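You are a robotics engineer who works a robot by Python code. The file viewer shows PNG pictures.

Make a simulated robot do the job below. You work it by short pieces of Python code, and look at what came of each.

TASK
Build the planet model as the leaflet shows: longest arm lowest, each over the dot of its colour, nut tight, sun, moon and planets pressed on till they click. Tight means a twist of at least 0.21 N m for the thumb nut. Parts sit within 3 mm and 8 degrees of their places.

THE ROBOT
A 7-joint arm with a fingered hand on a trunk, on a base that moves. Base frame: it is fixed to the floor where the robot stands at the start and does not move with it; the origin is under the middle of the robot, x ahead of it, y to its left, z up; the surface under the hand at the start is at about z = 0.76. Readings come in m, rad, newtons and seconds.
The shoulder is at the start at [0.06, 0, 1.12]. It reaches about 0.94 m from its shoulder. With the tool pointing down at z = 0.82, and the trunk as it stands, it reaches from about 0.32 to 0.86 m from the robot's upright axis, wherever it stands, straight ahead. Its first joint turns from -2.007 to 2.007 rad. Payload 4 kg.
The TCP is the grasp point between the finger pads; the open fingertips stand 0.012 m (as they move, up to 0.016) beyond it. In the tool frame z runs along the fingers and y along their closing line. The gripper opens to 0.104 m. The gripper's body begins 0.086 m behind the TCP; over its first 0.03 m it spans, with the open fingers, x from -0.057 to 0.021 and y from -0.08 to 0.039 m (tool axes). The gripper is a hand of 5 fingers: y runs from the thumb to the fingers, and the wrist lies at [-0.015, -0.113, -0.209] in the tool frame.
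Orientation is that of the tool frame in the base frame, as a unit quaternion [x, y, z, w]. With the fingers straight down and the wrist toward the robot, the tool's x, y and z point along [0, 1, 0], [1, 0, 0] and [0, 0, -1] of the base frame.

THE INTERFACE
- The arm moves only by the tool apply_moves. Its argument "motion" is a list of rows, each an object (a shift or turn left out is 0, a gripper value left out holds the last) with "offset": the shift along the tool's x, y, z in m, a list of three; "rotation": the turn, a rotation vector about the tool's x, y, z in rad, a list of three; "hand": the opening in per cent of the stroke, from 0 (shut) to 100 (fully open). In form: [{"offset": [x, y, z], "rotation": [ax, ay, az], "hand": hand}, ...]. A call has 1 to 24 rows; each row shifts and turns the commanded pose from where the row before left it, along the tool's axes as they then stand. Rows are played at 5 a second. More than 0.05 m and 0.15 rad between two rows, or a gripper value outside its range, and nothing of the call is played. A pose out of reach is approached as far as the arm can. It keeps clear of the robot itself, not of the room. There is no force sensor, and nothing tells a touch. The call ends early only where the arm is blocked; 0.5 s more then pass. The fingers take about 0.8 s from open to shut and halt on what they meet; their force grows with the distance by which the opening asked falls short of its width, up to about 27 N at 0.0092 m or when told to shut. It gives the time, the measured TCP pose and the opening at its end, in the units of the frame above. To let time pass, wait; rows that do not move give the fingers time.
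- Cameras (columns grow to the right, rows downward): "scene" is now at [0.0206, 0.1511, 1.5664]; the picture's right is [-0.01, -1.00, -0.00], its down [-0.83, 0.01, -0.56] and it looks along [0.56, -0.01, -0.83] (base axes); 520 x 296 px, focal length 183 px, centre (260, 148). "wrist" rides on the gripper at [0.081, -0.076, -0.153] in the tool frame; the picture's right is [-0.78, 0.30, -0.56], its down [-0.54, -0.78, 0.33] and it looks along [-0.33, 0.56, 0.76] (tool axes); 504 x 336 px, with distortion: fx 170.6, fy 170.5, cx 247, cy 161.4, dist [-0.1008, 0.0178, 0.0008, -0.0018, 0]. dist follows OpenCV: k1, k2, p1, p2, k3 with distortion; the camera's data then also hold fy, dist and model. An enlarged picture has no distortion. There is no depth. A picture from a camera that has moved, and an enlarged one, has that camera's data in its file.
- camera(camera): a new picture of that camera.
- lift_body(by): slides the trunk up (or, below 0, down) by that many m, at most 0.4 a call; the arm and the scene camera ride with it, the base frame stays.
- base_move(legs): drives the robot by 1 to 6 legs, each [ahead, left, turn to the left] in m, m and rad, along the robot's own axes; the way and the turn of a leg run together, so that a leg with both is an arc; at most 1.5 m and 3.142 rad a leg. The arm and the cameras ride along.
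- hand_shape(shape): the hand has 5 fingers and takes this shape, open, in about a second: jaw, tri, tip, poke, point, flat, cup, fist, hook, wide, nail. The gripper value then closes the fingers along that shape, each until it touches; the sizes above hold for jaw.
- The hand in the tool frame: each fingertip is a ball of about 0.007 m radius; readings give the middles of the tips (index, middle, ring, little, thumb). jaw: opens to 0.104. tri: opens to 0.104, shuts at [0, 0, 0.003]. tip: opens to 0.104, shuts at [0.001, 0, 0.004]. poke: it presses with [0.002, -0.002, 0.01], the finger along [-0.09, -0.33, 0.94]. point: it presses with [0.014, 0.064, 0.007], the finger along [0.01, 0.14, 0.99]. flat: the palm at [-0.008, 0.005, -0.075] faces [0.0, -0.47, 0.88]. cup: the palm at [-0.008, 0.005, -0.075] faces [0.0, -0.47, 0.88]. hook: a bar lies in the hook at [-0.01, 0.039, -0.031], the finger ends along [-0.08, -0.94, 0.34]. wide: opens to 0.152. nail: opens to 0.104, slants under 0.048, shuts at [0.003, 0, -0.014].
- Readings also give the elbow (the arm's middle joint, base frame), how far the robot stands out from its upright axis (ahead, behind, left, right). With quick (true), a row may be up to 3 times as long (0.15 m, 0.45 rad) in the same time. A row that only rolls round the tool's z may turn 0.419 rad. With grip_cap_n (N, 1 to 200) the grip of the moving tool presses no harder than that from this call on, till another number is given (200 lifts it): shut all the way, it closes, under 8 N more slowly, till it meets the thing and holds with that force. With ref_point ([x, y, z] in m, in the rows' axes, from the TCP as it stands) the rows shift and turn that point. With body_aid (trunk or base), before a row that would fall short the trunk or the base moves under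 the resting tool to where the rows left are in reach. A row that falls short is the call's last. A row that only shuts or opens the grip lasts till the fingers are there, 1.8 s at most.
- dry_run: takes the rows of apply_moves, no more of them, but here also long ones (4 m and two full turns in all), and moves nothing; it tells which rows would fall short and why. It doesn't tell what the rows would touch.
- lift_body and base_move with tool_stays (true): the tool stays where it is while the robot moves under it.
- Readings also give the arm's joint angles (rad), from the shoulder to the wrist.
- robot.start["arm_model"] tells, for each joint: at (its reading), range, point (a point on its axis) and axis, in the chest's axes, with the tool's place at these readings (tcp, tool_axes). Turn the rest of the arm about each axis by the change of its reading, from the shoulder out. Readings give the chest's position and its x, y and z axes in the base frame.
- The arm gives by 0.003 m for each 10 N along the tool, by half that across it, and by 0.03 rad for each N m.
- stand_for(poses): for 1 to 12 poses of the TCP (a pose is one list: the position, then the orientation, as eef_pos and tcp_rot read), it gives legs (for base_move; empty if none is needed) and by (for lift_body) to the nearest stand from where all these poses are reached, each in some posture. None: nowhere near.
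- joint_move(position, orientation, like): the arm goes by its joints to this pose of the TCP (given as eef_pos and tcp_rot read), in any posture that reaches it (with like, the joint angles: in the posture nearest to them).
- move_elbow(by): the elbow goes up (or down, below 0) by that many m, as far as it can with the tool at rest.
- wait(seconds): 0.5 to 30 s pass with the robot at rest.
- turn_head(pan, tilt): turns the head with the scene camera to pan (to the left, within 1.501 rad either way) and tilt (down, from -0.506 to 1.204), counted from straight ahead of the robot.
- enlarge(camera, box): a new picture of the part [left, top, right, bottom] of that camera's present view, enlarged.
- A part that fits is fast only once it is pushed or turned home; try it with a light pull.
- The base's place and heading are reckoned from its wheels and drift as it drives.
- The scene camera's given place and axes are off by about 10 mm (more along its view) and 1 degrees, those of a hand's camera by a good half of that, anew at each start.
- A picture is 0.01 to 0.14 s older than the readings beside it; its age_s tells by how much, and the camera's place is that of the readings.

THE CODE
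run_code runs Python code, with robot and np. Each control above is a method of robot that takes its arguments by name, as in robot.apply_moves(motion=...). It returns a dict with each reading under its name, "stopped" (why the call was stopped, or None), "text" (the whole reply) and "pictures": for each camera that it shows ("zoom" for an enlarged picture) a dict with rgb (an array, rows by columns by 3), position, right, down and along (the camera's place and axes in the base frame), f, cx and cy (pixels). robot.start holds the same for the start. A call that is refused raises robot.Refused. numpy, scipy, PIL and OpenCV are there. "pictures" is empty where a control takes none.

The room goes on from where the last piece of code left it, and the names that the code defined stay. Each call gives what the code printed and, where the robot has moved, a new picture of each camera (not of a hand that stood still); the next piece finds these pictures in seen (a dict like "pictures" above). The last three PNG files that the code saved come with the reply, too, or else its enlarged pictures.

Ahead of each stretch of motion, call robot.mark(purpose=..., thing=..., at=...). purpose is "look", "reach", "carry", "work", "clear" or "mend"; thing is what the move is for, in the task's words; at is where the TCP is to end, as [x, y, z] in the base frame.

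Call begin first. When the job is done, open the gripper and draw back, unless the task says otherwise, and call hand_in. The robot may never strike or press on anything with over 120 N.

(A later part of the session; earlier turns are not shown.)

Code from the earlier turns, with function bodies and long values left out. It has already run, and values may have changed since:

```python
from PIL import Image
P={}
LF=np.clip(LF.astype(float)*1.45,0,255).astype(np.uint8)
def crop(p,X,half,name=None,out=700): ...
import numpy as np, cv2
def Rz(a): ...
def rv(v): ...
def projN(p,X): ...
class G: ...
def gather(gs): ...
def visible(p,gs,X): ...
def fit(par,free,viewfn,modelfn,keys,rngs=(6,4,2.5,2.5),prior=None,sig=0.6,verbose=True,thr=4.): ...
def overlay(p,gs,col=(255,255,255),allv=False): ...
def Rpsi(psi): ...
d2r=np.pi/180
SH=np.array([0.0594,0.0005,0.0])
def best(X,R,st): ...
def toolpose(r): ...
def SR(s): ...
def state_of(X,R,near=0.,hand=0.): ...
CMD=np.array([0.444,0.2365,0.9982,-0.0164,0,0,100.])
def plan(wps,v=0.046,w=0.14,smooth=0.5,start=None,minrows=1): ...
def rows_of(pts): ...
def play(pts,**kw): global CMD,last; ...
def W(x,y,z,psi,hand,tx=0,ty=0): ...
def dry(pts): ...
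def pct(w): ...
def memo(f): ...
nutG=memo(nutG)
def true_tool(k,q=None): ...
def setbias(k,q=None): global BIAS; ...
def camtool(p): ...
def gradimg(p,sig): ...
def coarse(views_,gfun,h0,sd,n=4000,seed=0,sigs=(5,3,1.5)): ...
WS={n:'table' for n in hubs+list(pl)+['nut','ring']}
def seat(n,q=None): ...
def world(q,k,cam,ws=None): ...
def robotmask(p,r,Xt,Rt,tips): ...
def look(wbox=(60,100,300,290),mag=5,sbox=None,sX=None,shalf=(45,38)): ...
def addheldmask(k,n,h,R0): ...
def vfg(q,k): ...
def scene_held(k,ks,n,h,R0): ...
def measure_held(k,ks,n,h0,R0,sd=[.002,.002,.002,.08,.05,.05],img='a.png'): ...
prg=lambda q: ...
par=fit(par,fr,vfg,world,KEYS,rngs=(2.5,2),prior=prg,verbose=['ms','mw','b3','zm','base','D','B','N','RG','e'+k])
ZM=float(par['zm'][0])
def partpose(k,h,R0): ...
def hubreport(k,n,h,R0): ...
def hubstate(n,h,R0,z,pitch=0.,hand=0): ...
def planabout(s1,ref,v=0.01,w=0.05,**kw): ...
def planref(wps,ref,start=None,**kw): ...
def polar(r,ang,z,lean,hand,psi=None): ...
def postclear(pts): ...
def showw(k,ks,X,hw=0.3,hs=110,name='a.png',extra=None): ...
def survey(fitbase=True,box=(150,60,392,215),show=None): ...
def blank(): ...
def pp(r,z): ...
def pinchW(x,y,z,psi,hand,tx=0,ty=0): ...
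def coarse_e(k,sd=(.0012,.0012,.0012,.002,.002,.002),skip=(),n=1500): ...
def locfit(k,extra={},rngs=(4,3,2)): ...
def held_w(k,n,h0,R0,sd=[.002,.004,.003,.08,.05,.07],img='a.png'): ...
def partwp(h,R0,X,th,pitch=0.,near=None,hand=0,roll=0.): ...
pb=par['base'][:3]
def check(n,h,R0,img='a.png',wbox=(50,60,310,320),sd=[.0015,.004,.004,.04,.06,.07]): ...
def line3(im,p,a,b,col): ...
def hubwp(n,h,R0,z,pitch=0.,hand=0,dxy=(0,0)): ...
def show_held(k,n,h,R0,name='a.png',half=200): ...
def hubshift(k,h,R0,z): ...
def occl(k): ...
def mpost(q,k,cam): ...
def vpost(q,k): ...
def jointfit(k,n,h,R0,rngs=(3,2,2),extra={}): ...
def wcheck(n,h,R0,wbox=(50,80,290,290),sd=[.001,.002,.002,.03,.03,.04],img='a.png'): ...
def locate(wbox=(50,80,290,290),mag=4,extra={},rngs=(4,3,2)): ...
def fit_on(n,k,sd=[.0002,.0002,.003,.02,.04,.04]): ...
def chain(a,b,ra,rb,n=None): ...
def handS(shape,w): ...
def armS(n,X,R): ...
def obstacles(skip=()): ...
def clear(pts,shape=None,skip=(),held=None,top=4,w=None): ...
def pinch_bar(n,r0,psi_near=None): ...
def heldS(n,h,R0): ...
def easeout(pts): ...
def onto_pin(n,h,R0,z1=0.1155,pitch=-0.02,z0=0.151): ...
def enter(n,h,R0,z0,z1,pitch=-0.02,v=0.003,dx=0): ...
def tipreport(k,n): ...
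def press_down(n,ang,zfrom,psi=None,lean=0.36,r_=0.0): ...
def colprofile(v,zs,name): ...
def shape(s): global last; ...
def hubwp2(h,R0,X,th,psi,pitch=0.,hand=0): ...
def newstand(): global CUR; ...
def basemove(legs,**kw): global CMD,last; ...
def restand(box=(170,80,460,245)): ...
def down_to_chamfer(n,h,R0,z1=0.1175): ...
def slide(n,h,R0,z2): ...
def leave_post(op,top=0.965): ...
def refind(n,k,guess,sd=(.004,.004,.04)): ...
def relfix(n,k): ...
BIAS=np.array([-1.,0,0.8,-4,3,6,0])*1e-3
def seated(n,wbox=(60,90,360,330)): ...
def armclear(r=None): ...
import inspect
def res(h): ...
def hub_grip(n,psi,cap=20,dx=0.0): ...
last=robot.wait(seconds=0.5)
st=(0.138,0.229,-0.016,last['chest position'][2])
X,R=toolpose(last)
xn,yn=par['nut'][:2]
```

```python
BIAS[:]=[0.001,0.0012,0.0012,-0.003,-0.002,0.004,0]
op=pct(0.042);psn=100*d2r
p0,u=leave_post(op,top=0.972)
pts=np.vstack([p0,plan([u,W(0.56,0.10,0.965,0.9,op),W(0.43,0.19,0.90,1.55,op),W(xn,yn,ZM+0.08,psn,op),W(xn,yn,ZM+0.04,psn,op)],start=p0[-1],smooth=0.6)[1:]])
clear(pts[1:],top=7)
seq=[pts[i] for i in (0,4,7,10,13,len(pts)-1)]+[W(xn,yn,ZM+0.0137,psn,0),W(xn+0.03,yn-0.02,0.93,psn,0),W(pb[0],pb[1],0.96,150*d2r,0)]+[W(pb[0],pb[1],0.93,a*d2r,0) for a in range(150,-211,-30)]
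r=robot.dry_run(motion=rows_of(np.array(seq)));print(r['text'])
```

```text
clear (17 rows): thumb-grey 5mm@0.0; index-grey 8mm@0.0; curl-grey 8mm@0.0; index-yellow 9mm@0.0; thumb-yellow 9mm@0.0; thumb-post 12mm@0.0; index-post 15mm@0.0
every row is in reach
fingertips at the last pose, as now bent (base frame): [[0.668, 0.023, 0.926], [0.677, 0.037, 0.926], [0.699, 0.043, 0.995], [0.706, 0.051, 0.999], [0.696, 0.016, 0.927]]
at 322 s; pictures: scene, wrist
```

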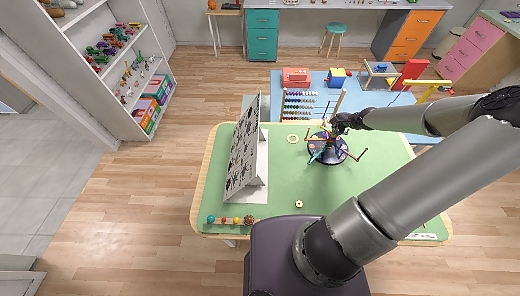

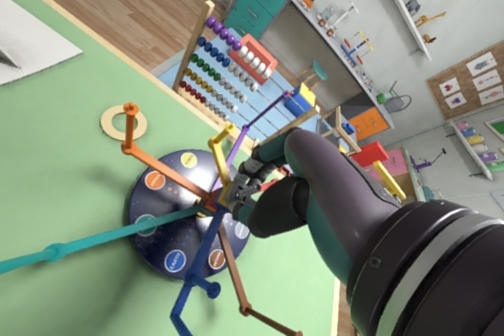

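```python
psn=130*d2r
pts=np.vstack([p0,plan([u,W(0.57,0.09,0.965,1.0,op),W(0.44,0.18,0.905,1.95,op),W(xn,yn,ZM+0.075,psn,op),W(xn,yn,ZM+0.04,psn,op)],start=p0[-1],smooth=0.6,w=0.145)[1:]])
c=clear(pts[1:],top=9);r=dry(pts)
assert 'every row' in r['text']
robot.mark(purpose='reach',thing='thumb nut',at=[float(xn),float(yn),ZM+0.0137])
play(pts);armclear()
k,_=look(wbox=(120,110,330,300),mag=5)
v=vfg(par,k)
hh=coarse([v],lambda h,c:nutG(np.r_[h[:2],ZM,0,0,0],par['N'],c),[xn,yn,ZM,0,0,0],[.004,.004,1e-5,1e-5,1e-5,1e-5],n=1500);print(hh[:2]-[xn,yn])
q=dict(par);q['nut']=np.r_[hh[:2],ZM,0,0,0]
q=fit(q,{'nut':[.003,.003,.002,0,0,0]},vfg,lambda q,kk,c:[nutG(q['nut'],q['N'],c)],[k],rngs=(4,3,2),thr=2.5)
qq=crop(v,q['nut'][:3],260,out=900);Image.fromarray(overlay(qq,[nutG(q['nut'],q['N'],qq['position'])])).save('a.png');setbias(k)
```

```text
clear (20 rows): thumb-grey 5mm@0.0; index-grey 8mm@0.0; curl-grey 8mm@0.0; index-yellow 9mm@0.0; thumb-yellow 9mm@0.0; thumb-post 12mm@0.0; index-post 15mm@0.0; curl-post 17mm@0.0; thumb-blue 17mm@0.0
dry: every row is in reach
fingertips at the last pose, as now bent (base frame): [[0.381, 0.219, 0.803], [0.395, 0.229, 0.803], [0.417, 0.227, 0.872], [0.427, 0.232, 0.876], [0.405, 0.202, 0.804]]
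t 327.5 rows 21 meas-cmd mm [-0.1  0.4  0.2] mrad [-5. -5.  5.] w 0.0414 q [1.375, 1.536, 1.173, 2.21, -1.101, 1.211, -1.655] ["joints allow a turn about the tool's z of: [1.222, -2.618]"] 
arm clear teal 84 mm swivel right 77 deg
[0.0001 0.0015]
n {'w80': 53} med|r| 0.54
  nut [0.3969 0.2147 0.7676 0.     0.     0.    ] sd [0.0001 0.0005 0.0009]
BIAS mm [0.2 0.3 0.9] mrad [-7.5 -1.   6.2]
at 327 s; pictures: scene, wrist, a.png
```

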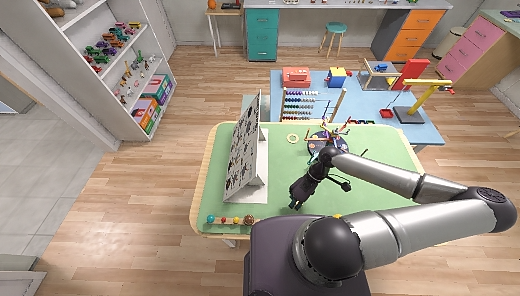

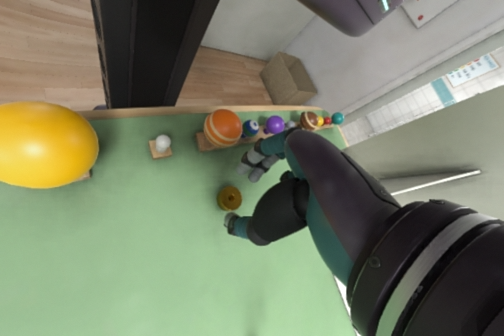

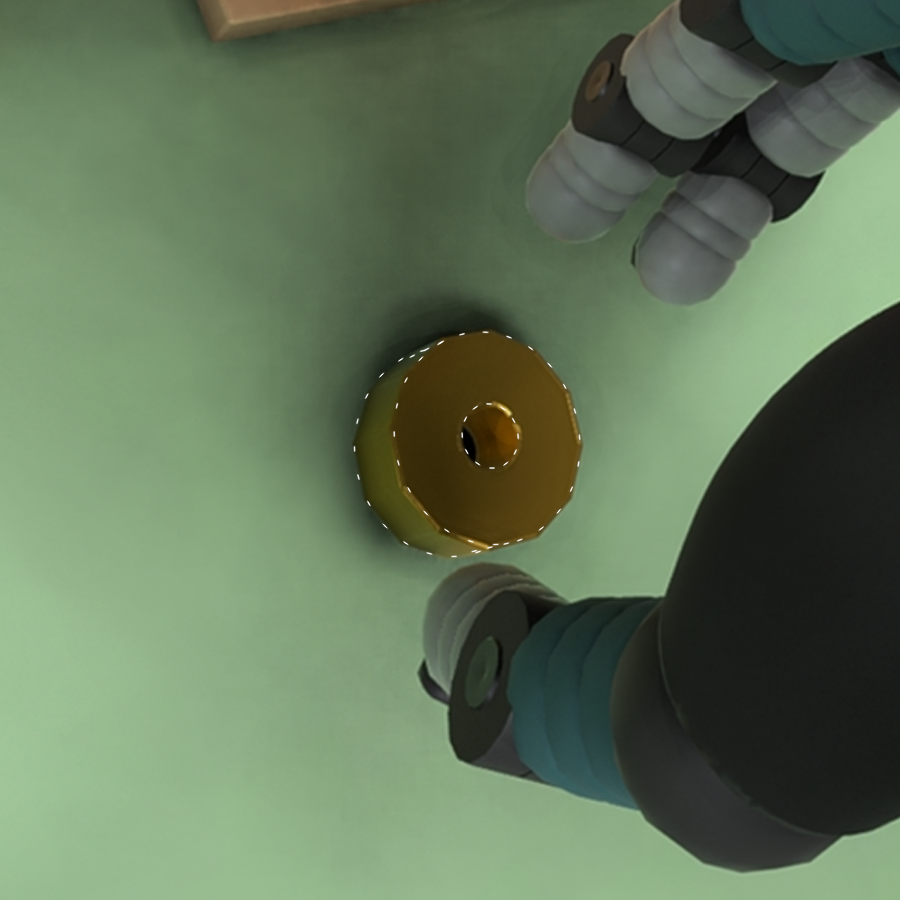

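```python
kr,_=look(wbox=(0,80,360,200),mag=5)
v=vfg(par,kr)
ims=[crop(v,par[n_][:3]-[0,0,par[n_][3]*0.4],hw_,out=500)['rgb'] for n_,hw_ in(('moon',110),('Jupiter',170),('Neptune',130))]
Image.fromarray(np.hstack(ims)).save('b.png')
BIAS[:3]=[-0.0002,0.0006,0.0012]
xn,yn=0.397,0.2150
pts=plan([W(xn,yn,ZM+0.027,psn,op),W(xn,yn,ZM+0.0133,psn,op)],v=0.012);clear(pts)
g=pts[-1].copy();g[6]=0
r=play(np.vstack([pts,g]),grip_cap_n=15);print(r['fingertips']);WS['nut']='hand'
k,_=look(wbox=(170,120,310,260),mag=6)
def nut_held(k,h0,sd=[.002,.002,.002,.03,.03,1e-4],img='a.png'):
    v=camtool(P[k]);Rf=np.diag([1.,-1,-1])
    def gg(h,c):
        g=G(rv(h[3:6])@Rf,h[:3],c);R_,H_,r_=par['N'];g.circ([0,0,H_],R_,36,0.6,tag='top');g.circ([0,0,H_],r_,20,1.5,tag='hole');g.circ([0,0,0],R_,36,0.5,tag='bot');g.circ([0,0,0],r_,20,0.7,tag='holeb');g.cyl([0,0],R_,0,H_,3,0.5);return g
    h=coarse([v],gg,h0,sd,n=2000)
    h=fit({'h':h},{'h':[.002]*3+[.03,.03,0]},lambda q,k:v,lambda q,k,c:[gg(q['h'],c)],[k],rngs=(4,2.5,2),thr=2.5)['h']
    if img: q=crop(v,h[:3],220,out=800);Image.fromarray(overlay(q,[gg(h,q['position'])])).save(img)
    return h
hn=nut_held(k,np.array([0,0,0.0135,0,0,0.]))
```

```text
clear (4 rows): thumb-nut 5mm@4.0; index-nut 8mm@4.0; index-Jupiter 16mm@4.0; curl-nut 33mm@4.0
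t 329.4 rows 5 meas-cmd mm [-1.3 -0.8  4.3] mrad [ 1. -2. 10.] w 0.0221 q [1.351, 1.569, 1.107, 2.18, -1.148, 1.178, -1.676] ["joints allow a turn about the tool's z of: [1.222, -2.618]"] 
[[0.0099, 0.0185, 0.0052], [-0.0094, 0.0195, 0.004], [-0.0248, -0.007, -0.0553], [-0.0363, -0.0083, -0.0623], [0.0001, -0.0228, 0.004]]
n {'w82': 49} med|r| 0.55
  h [-0.0015 -0.0006  0.0132  0.0081 -0.0036 -0.    ] sd [0.0005 0.0005 0.0008 0.0159 0.0137]
at 331 s; pictures: scene, wrist, b.png, a.png
```

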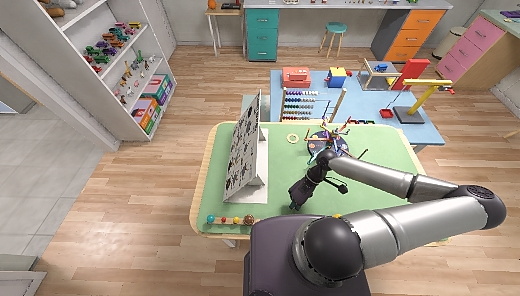

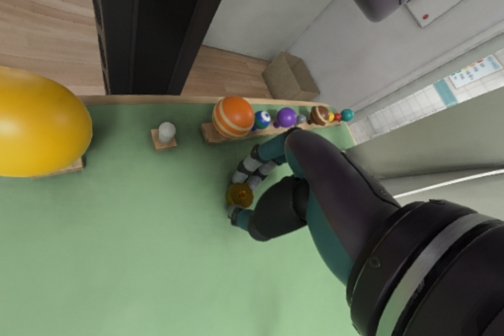

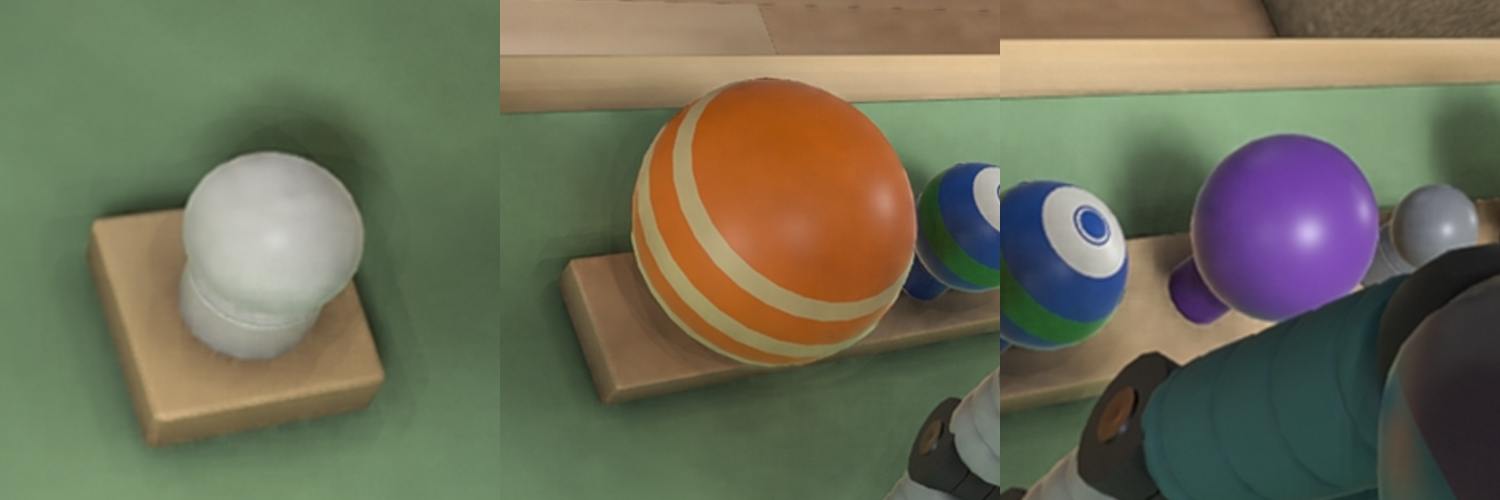

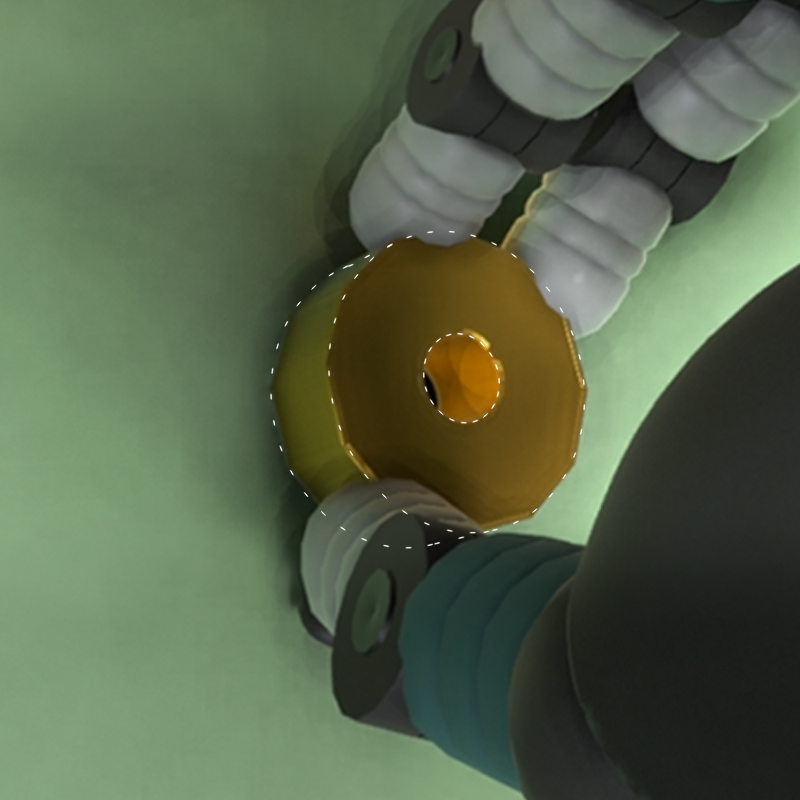

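```python
def axwp(h,X,psi,hand=0,tilt=(0,0)):
    "ref-point state: the held part's foot at X, its axis upright"
    R=rv([tilt[0],tilt[1],0])@Rpsi(psi)@rv(h[3:6]).T;s=state_of(np.array(X,float),R,psi,hand);s[:3]=X;return s-BIAS
def tcpwp(h,s): s=s.copy();s[:3]-=SR(s)@h[:3];return s
pb=par['base'][:3].copy()
BIAS[:]=[0.001,0.001,0.0012,-0.003,-0.002,0.004,0]
hn[3:5]*=0.5
psi_t=140*d2r
tgt=tcpwp(hn,axwp(hn,pb+[0,0,0.157],psi_t))
u=CMD.copy();u[2]+=0.05
pts=plan([u,W(0.47,0.16,0.955,psn+0.05,0),W(0.62,0.06,0.985,psi_t,0),W(tgt[0],tgt[1],0.985,psi_t,0),tgt],smooth=0.6)
clear(pts,held=np.array([[0,0,0.007,0.015]]),w=0.025,top=5);r=dry(pts);assert 'every row' in r['text']
robot.mark(purpose='carry',thing='thumb nut',at=[float(pb[0]),float(pb[1]),float(pb[2]+0.16)])
play(pts);armclear()
def nutmask(k,h):
    v=camtool(P[k]);a=np.linspace(0,2*np.pi,24,endpoint=False);R=rv(h[3:6])@np.diag([1.,-1,-1])
    X=np.vstack([np.c_[.0155*np.cos(a),.0155*np.sin(a),np.full(24,z)] for z in(-.0005,.0125)])@R.T+h[:3]
    return cv2.convexHull(projN(v,X).astype(np.int32))
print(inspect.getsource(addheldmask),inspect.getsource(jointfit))
```

```text
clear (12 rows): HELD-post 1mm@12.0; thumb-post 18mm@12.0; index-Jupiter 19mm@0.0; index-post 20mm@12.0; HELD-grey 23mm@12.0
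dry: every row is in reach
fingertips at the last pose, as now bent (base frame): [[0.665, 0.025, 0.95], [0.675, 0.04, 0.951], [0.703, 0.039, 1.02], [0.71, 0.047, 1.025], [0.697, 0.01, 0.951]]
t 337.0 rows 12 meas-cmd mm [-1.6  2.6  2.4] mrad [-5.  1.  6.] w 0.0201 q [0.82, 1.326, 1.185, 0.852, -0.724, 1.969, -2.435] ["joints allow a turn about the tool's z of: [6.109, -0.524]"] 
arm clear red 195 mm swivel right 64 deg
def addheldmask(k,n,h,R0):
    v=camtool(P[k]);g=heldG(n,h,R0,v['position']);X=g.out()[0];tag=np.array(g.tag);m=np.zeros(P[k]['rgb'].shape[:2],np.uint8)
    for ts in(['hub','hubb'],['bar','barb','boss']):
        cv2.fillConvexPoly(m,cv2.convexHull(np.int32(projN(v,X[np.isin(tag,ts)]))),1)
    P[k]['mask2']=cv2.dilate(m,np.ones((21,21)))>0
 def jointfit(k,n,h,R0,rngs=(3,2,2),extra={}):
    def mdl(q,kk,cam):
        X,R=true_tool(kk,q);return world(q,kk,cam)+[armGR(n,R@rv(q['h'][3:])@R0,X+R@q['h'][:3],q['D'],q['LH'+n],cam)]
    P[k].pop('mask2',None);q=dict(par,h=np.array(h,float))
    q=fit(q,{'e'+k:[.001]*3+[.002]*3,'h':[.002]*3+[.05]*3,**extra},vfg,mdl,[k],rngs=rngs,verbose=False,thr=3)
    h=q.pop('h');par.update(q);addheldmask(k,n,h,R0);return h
at 337 s; pictures: scene, wrist
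```

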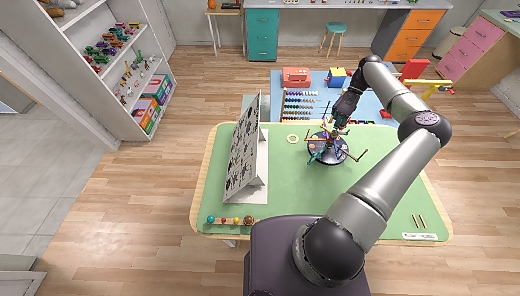

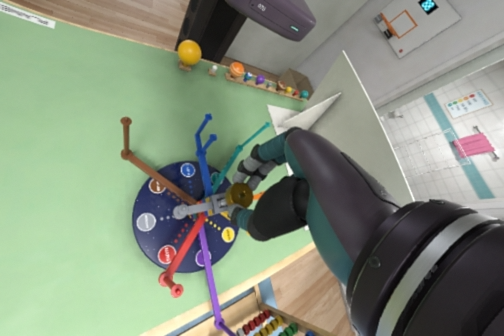

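```python
def nutGh(R,t,c):
    g=G(R,t,c);R_,H_,r_=par['N'];g.circ([0,0,H_],R_,36,0.6,tag='top');g.circ([0,0,H_],r_,20,1.5,tag='hole');g.circ([0,0,0],R_,36,0.5,tag='bot');g.cyl([0,0],R_,0,H_,3,0.5);return g
Rf=np.diag([1.,-1,-1])
def ncheck(h,wbox=(100,100,330,310),sd=[.001,.001,.001,.02,.02,1e-4]):
    k,_=look(wbox=wbox,mag=6);h=nut_held(k,h,sd=sd,img=None)
    m=np.zeros(P[k]['rgb'].shape[:2],np.uint8);cv2.fillConvexPoly(m,nutmask(k,h),1);P[k]['mask2']=cv2.dilate(m,np.ones((15,15)))>0
    locfit(k);setbias(k);X,R=true_tool(k);Xn=X+R@h[:3];Rn=R@rv(h[3:6])@Rf
    print('nut foot off mm',np.round((Xn-pb)*1e3,2),'axis',np.round(Rn[:2,2]*1e3))
    q=crop(vfg(par,k),pb+[0,0,0.135],260,out=900);Image.fromarray(np.hstack([q['rgb'],overlay(q,world(par,k,q['position'])+[nutGh(Rn,Xn,q['position'])])])).save('a.png')
    return k,h
k,hn=ncheck(hn)
```

```text
n {'w83': 42} med|r| 0.61
  h [-0.0016 -0.0003  0.0134 -0.0062 -0.0152  0.    ] sd [0.0004 0.0005 0.0009 0.0176 0.0118]
BIAS mm [-0.1 -0.5  2.6] mrad [-8.   0.1  4.6]
nut foot off mm [ -1.36  -1.28 158.17] axis [ -0. -19.]
at 337 s; pictures: a.png
```

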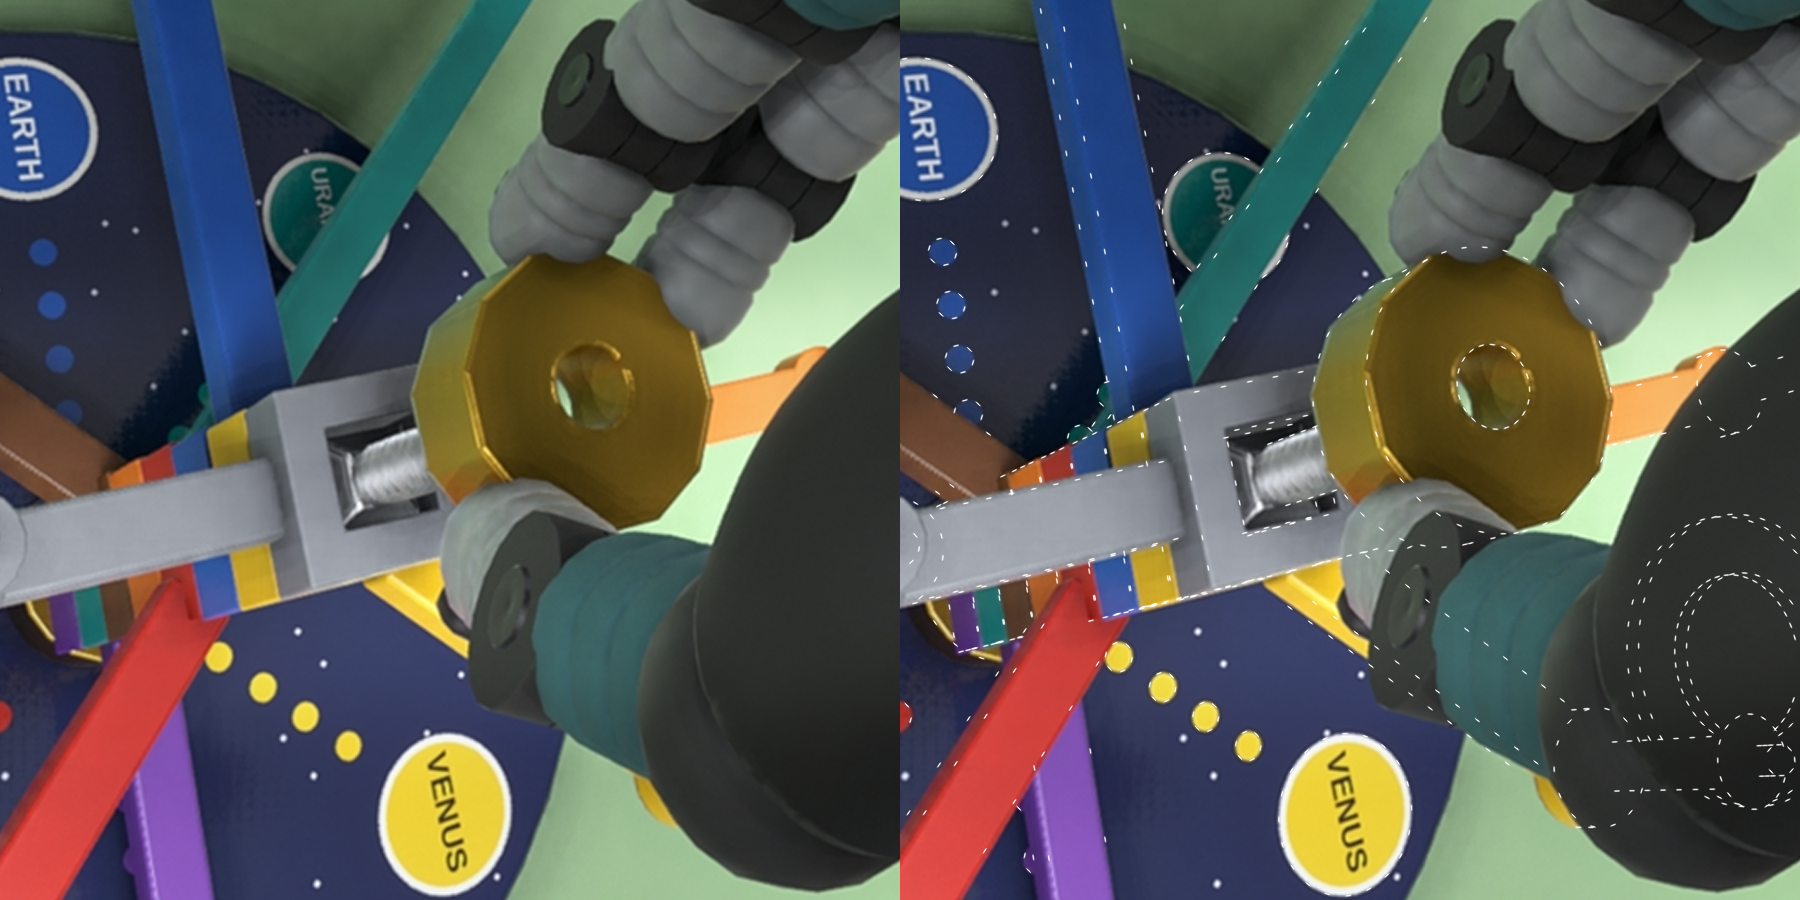

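```python
hn[:3]=[-0.0014,-0.0004,0.0131];hn[3:5]=[0,-0.007]
BIAS[:6]=[0.0003,-0.0012,0.0018,-0.006,-0.001,0.004]
pts=planref([axwp(hn,pb+[0,0,0.151],psi_t),axwp(hn,pb+[0,0,0.1435],psi_t)],hn[:3],v=0.003,w=0.03,smooth=0)
play(pts)
k,hn2=ncheck(hn)
```

```text
t 338.4 rows 5 meas-cmd mm [-1.6  2.1 -0.1] mrad [-8. -3.  5.] w 0.0199 q [0.81, 1.346, 1.169, 0.848, -0.737, 1.946, -2.44] ["joints allow a turn about the tool's z of: [6.109, -0.524]"] 
n {'w84': 46} med|r| 0.52
  h [-0.0016  0.0001  0.0139  0.0045 -0.0099 -0.    ] sd [0.0004 0.0004 0.0007 0.0153 0.0116]
BIAS mm [ 1.1 -2.3  1. ] mrad [-10.7  -1.8   6.5]
nut foot off mm [  0.49  -0.72 141.95] axis [-3.  2.]
at 339 s; pictures: scene, wrist, a.png
```

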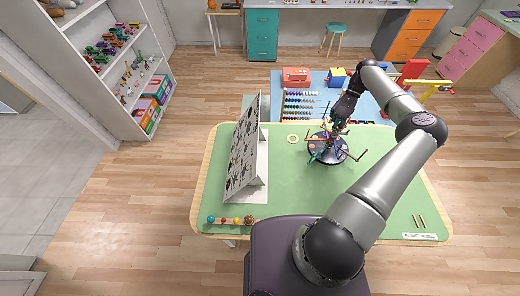

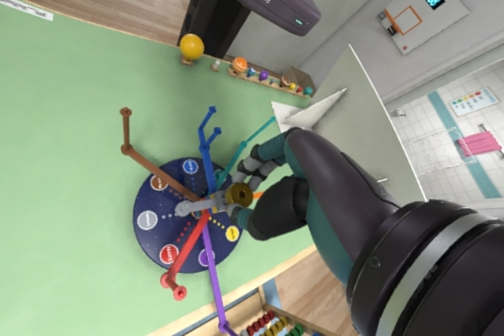

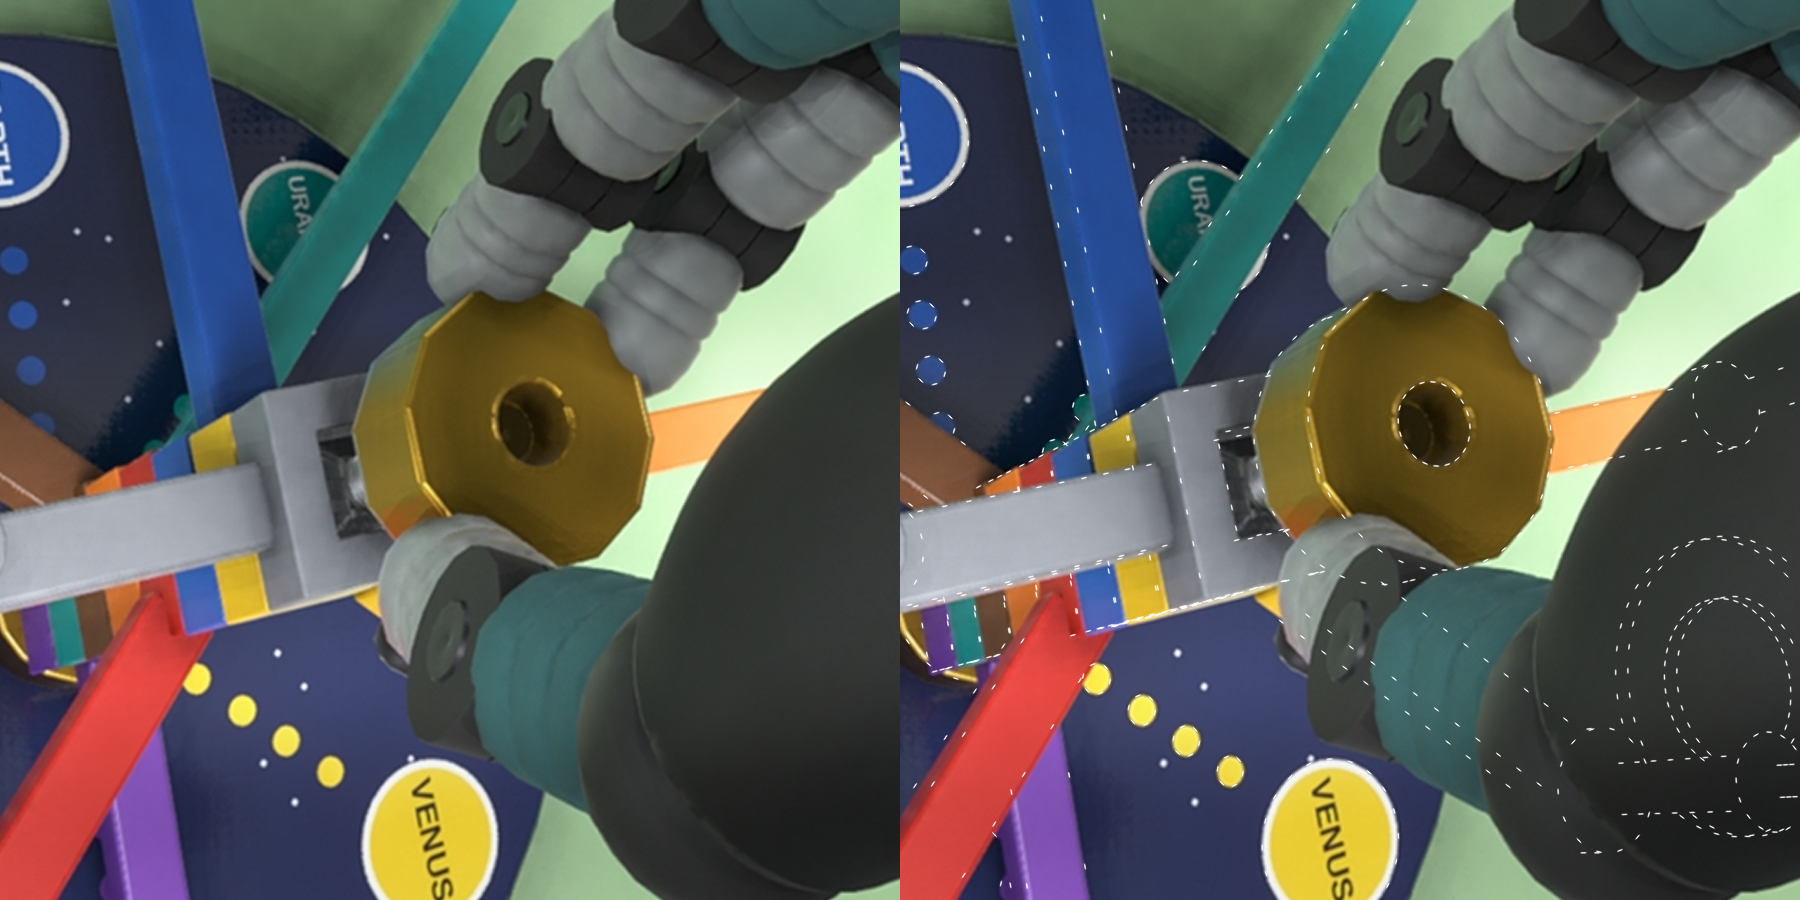

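```python
robot.mark(purpose='work',thing='thumb nut',at=[float(pb[0]),float(pb[1]),float(pb[2]+0.1168+0.0135)])
hn[:3]=[-0.0014,-0.0003,0.0134];BIAS[:6]=[0.0008,-0.0018,0.0014,-0.008,-0.0015,0.005];b0=BIAS.copy()
def nutz(k,h):
    X,R=true_tool(k);return (X+R@h[:3]-pb)[2]
for z in (0.135,0.128,0.122):
    BIAS[:]=b0
    pts=planref([axwp(hn,pb+[0,0,z],psi_t)],hn[:3],v=0.004,w=0.03,smooth=0);play(pts)
    k,hn2=ncheck(hn)
    if nutz(k,hn2)-z>0.0018: print('held up');break
BIAS[:]=b0
```

```text
t 340.1 rows 2 meas-cmd mm [-0.6  0.1  0.3] mrad [-1. -3.  6.] w 0.0158 q [0.806, 1.356, 1.161, 0.848, -0.745, 1.937, -2.452] ["joints allow a turn about the tool's z of: [6.109, -0.524]"] 
n {'w85': 34} med|r| 0.59
  h [-0.0027  0.0006  0.0144  0.0582  0.0089 -0.    ] sd [0.0005 0.0005 0.0009 0.0188 0.0152]
BIAS mm [ 1.5 -3.6  0. ] mrad [-7.1  1.4  9.4]
nut foot off mm [  0.71  -0.21 132.58] axis [-30.  47.]
t 348.9 rows 2 meas-cmd mm [0.6 0.1 2. ] mrad [ 2. -1.  7.] w 0.0141 q [0.805, 1.365, 1.157, 0.848, -0.747, 1.93, -2.456] ["joints allow a turn about the tool's z of: [6.109, -0.524]"] 
n {'w86': 32} med|r| 0.71
  h [-0.003   0.0009  0.0149  0.0472  0.0322  0.    ] sd [0.0005 0.0006 0.001  0.0218 0.0172]
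BIAS mm [ 0.1 -4.3  1.7] mrad [-5.6  2.1  3.6]
nut foot off mm [ -0.62  -0.48 126.78] axis [-12.  57.]
t 350.3 rows 2 meas-cmd mm [-0.7 -0.2  1.7] mrad [ 0. -0. 10.] w 0.0142 q [0.803, 1.372, 1.152, 0.845, -0.749, 1.923, -2.459] ["joints allow a turn about the tool's z of: [6.109, -0.524]"] 
n {'w87': 28} med|r| 0.52
  h [-0.0025  0.0006  0.0123  0.0113  0.0338  0.    ] sd [0.0005 0.0006 0.001  0.0209 0.0168]
BIAS mm [ 1.  -4.1  2.8] mrad [-5.8  2.1 10.2]
nut foot off mm [  0.06  -0.84 124.44] axis [23. 35.]
held up
at 350 s; pictures: scene, wrist, a.png
```

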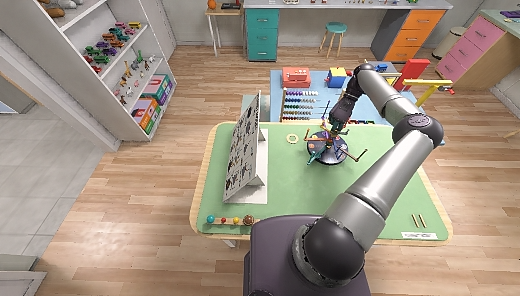

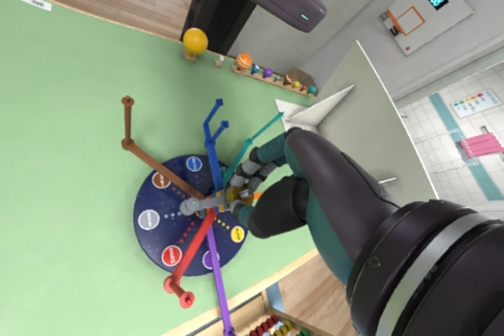

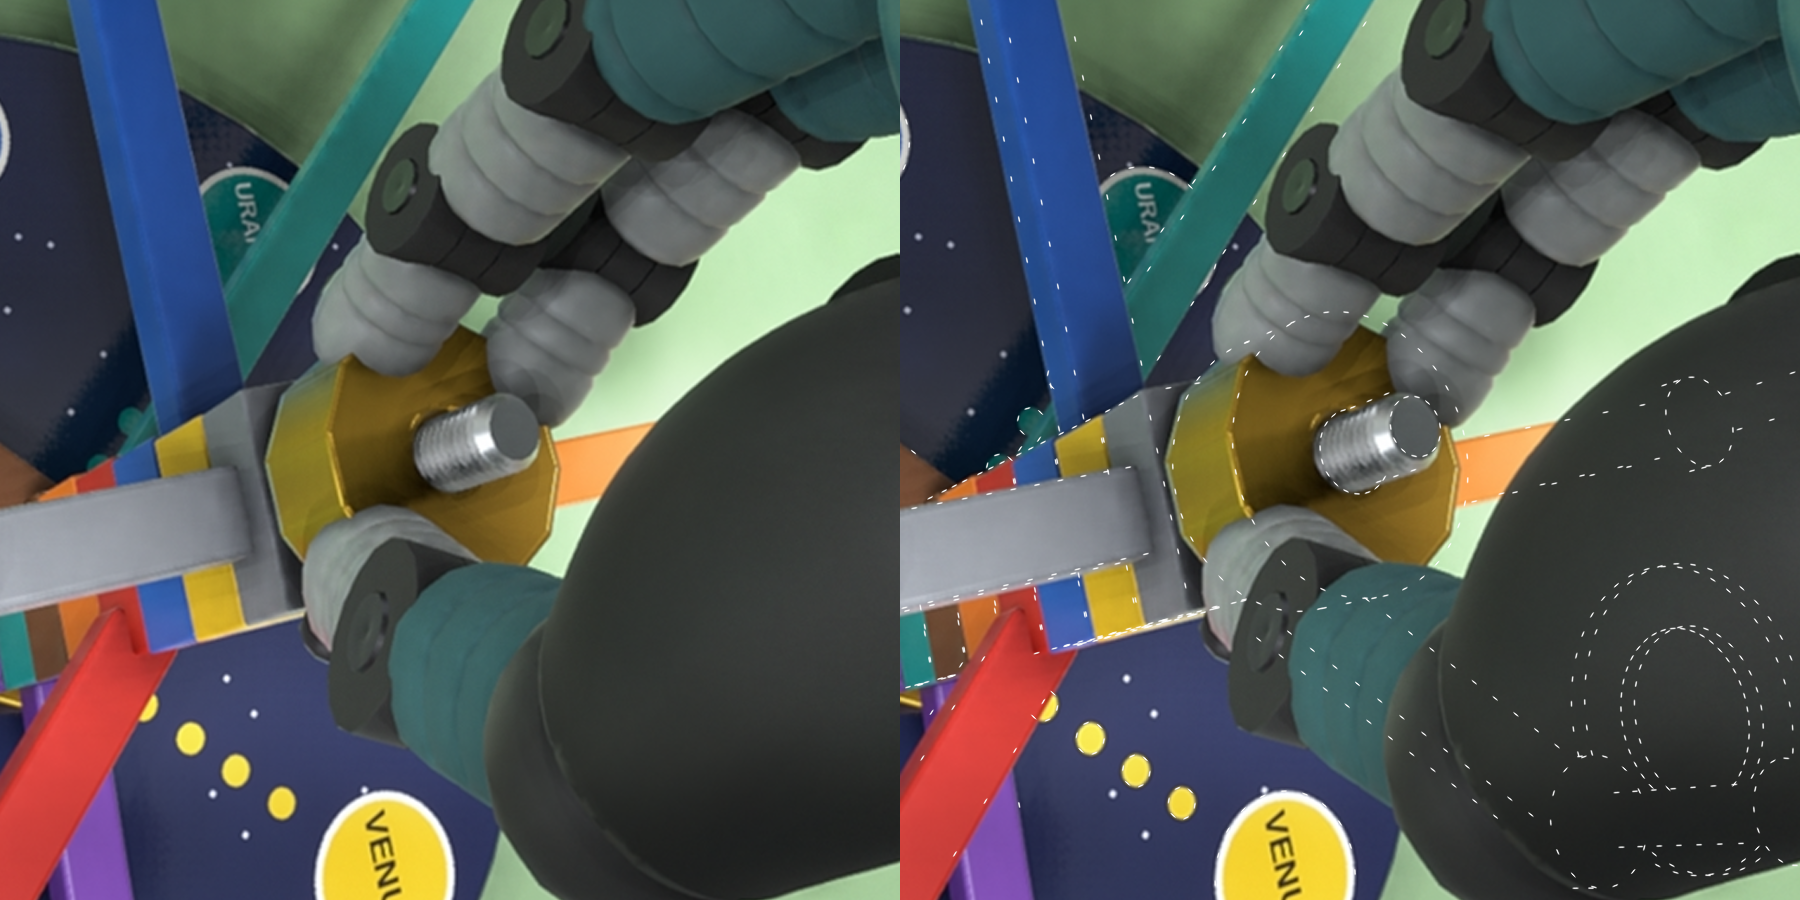

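```python
op=pct(0.036)
o=CMD.copy();o[6]=op;play(np.vstack([CMD,o]))
def nutG12(z,ang,c,xy=None):
    g=G(Rz(ang),np.r_[pb[:2] if xy is None else xy,pb[2]+z],c);Rn=par['N12'][0];H_=par['N12'][1];a=np.arange(12)*np.pi/6
    V=np.c_[Rn*np.cos(a),Rn*np.sin(a),np.zeros(12)]
    for i in range(12):
        g.seg(V[i]+[0,0,H_],V[(i+1)%12]+[0,0,H_],3,0.8,0.15,tag='top');g.seg(V[i],V[(i+1)%12],3,0.8,0.15,tag='bot')
    g.cyl([0,0],Rn*0.955,0,H_,0);return g
par['N12']=np.array([0.015,0.012])
def nutpose(z0,ang0=None,wbox=(100,100,330,310),sdz=0.003):
    k,_=look(wbox=wbox,mag=6);v=vfg(par,k);X,R=true_tool(k)
    a=np.linspace(0,2*np.pi,24,endpoint=False);Xm=np.vstack([np.c_[.016*np.cos(a),.016*np.sin(a),np.full(24,z)] for z in(z0-.003,z0+.015)])+pb
    m=np.zeros(v['rgb'].shape[:2],np.uint8);cv2.fillConvexPoly(m,cv2.convexHull(np.int32(projN(v,Xm))),1);P[k]['mask2']=cv2.dilate(m,np.ones((15,15)))>0
    locfit(k);P[k].pop('mask2');v=vfg(par,k);best_=[]
    gx,gy=gradimg(v,1.5)
    for ang in np.arange(0,30,2)*d2r:
        for z in z0+np.arange(-2*sdz,2*sdz+1e-6,0.0004):
            g=nutG12(z,ang,v['position']);X_,T_,W_=gather([g]);ok=visible(v,[g],X_)
            uv=projN(v,X_[ok]);t=projN(v,X_[ok]+T_[ok]*1e-4)-uv;t/=np.linalg.norm(t,axis=1,keepdims=True);i=uv.astype(int)
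            s=np.sqrt(np.minimum(30,1.5*np.linalg.norm(gx[i[:,1],i[:,0]]*-t[:,1:2]+gy[i[:,1],i[:,0]]*t[:,0:1],axis=1))).sum();best_.append((s,z,ang))
    s,z,ang=max(best_)
    q=fit(dict(par,nz=np.array([z,ang,*pb[:2]])),{'nz':[.001,.05,.0003,.0003]},vfg,lambda q,kk,c:[nutG12(q['nz'][0],q['nz'][1],c,q['nz'][2:])],[k],rngs=(3,2),verbose=False,thr=2.5)
    z,ang=q['nz'][:2];X,R=true_tool(k);s=state_of(X,R,CMD[3])
    print('nut foot %.2f mm, angle %.1f deg (mod 30), off'%(z*1e3,np.degrees(ang)%30),np.round((q['nz'][2:]-pb[:2])*1e3,1),'| tcp rel post',np.round((X-pb)*1e3,1),'psi %.1f'%np.degrees(s[3]),'bias',np.round((s-CMD)[:6]*1e3,1))
    qq=crop(v,pb+[0,0,0.128],240,out=800);Image.fromarray(np.hstack([qq['rgb'],overlay(qq,world(par,k,qq['position'])+[nutG12(z,ang,qq['position'],q['nz'][2:])])])).save('a.png')
    return k,z,ang
k,zn,an=nutpose(0.1215)
```

```text
t 351.7 rows 1 meas-cmd mm [0.8 1.3 0.6] mrad [-3. -2.  4.] w 0.0357 q [0.803, 1.374, 1.15, 0.848, -0.75, 1.916, -2.459] ["joints allow a turn about the tool's z of: [6.109, -0.524]"] 
nut foot 120.39 mm, angle 8.8 deg (mod 30), off [-0.2 -0. ] | tcp rel post [ -1.2  -3.1 134.3] psi 140.1 bias [ 0.7 -4.1  0.3 -6.5  1.   2.8]
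at 352 s; pictures: scene, wrist, a.png
```

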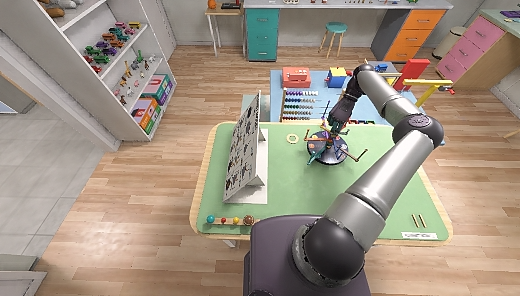

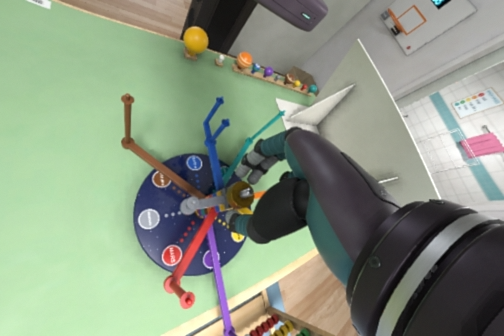

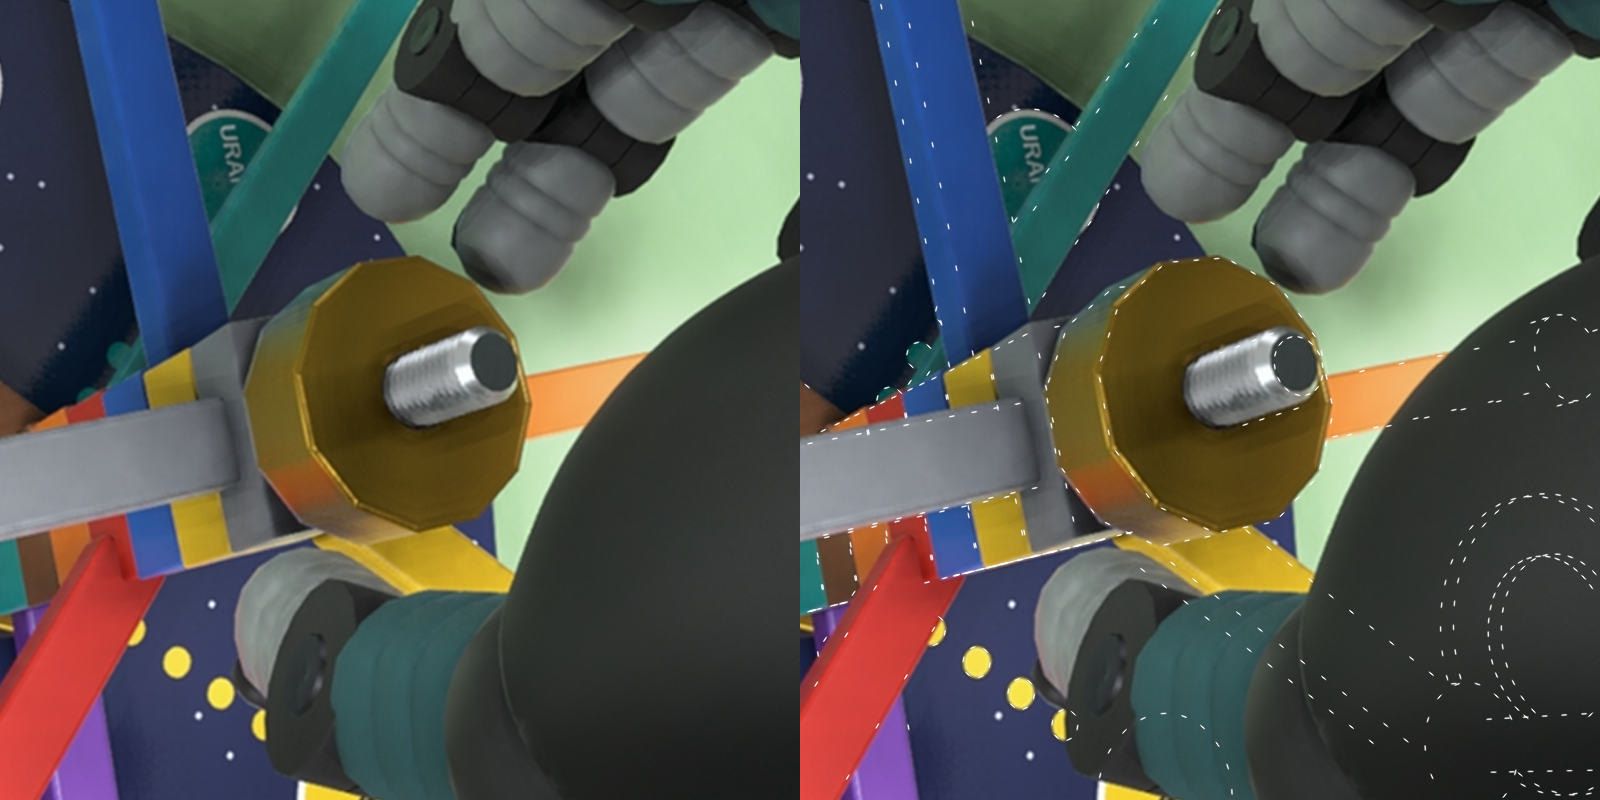

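```python
BT=np.array([[-215,3.0,-1.6],[-185,3.7,-0.8],[-140,4.1,0.4],[-93,3.5,1.5],[-45,2.0,2.1],[-3,0.8,1.4],[45,0.1,-0.3],[90,0.3,-2.0],[140,0.8,-3.4],[170,1.3,-3.6]])
def npose(psd,z,hand,bz=0.0008):
    b=np.array([np.interp(psd,BT[:,0],BT[:,i]) for i in(1,2)])*1e-3;p=pb[:2]-b-(Rpsi(psd*d2r)@[-0.0005,-0.0003,0])[:2]
    return np.array([p[0],p[1],pb[2]+z-bz,psd*d2r,0,0,hand])
def stroke(a0,a1,z0,z1,step=8.2):
    m=int(np.ceil(abs(a1-a0)/step));return np.array([npose(a,z,0) for a,z in zip(np.linspace(a0,a1,m+1),np.linspace(z0,z1,m+1))])
s=npose(140,0.1298,op);g=s.copy();g[6]=0
pts=np.vstack([CMD,s,g,stroke(140,20,0.1298,0.1290)[1:]])
BIAS[:]=[0.0005,-0.002,0.0008,0,0,0,0];clear(pts,skip=('post',),w=0.03)
r=play(pts[:3],grip_cap_n=8);print(r['fingertips'])
r=play(pts[2:]);print(r['fingertips']);armclear()
k,zn,an=nutpose(0.1195,sdz=0.0015)
```

```text
clear (17 rows): thumb-grey 4mm@1.0; index-grey 5mm@17.0; thumb-yellow 14mm@1.0; index-yellow 14mm@17.0
t 353.5 rows 2 meas-cmd mm [0.7 1.1 0.6] mrad [-2. -7.  6.] w 0.021 q [0.803, 1.381, 1.147, 0.852, -0.749, 1.906, -2.45] ["joints allow a turn about the tool's z of: [6.109, -0.698]"] 
[[0.0076, 0.0148, 0.0028], [-0.0097, 0.0157, 0.0029], [-0.0247, -0.0072, -0.0622], [-0.0362, -0.0078, -0.0672], [0.0004, -0.0174, 0.0021]]
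t 357.4 rows 15 meas-cmd mm [0.4 0.8 0. ] mrad [-4.  4. -1.] w 0.0187 q [1.22, 0.967, 0.915, 1.696, -0.415, 0.386, -0.716] ["joints allow a turn about the tool's z of: [4.014, -2.618]"] 
[[0.0092, 0.0155, 0.0038], [-0.0082, 0.0169, 0.0039], [-0.0239, -0.0041, -0.0653], [-0.0375, -0.0055, -0.0707], [0.0004, -0.0165, 0.0025]]
arm clear brown 156 mm swivel right 40 deg
nut foot 120.46 mm, angle 23.5 deg (mod 30), off [ 0. -0.] | tcp rel post [ -2.1   0.2 128.3] psi 20.1 bias [-1.7  0.3  0.1  1.9  3.3  0.6]
at 357 s; pictures: scene, wrist, a.png
```

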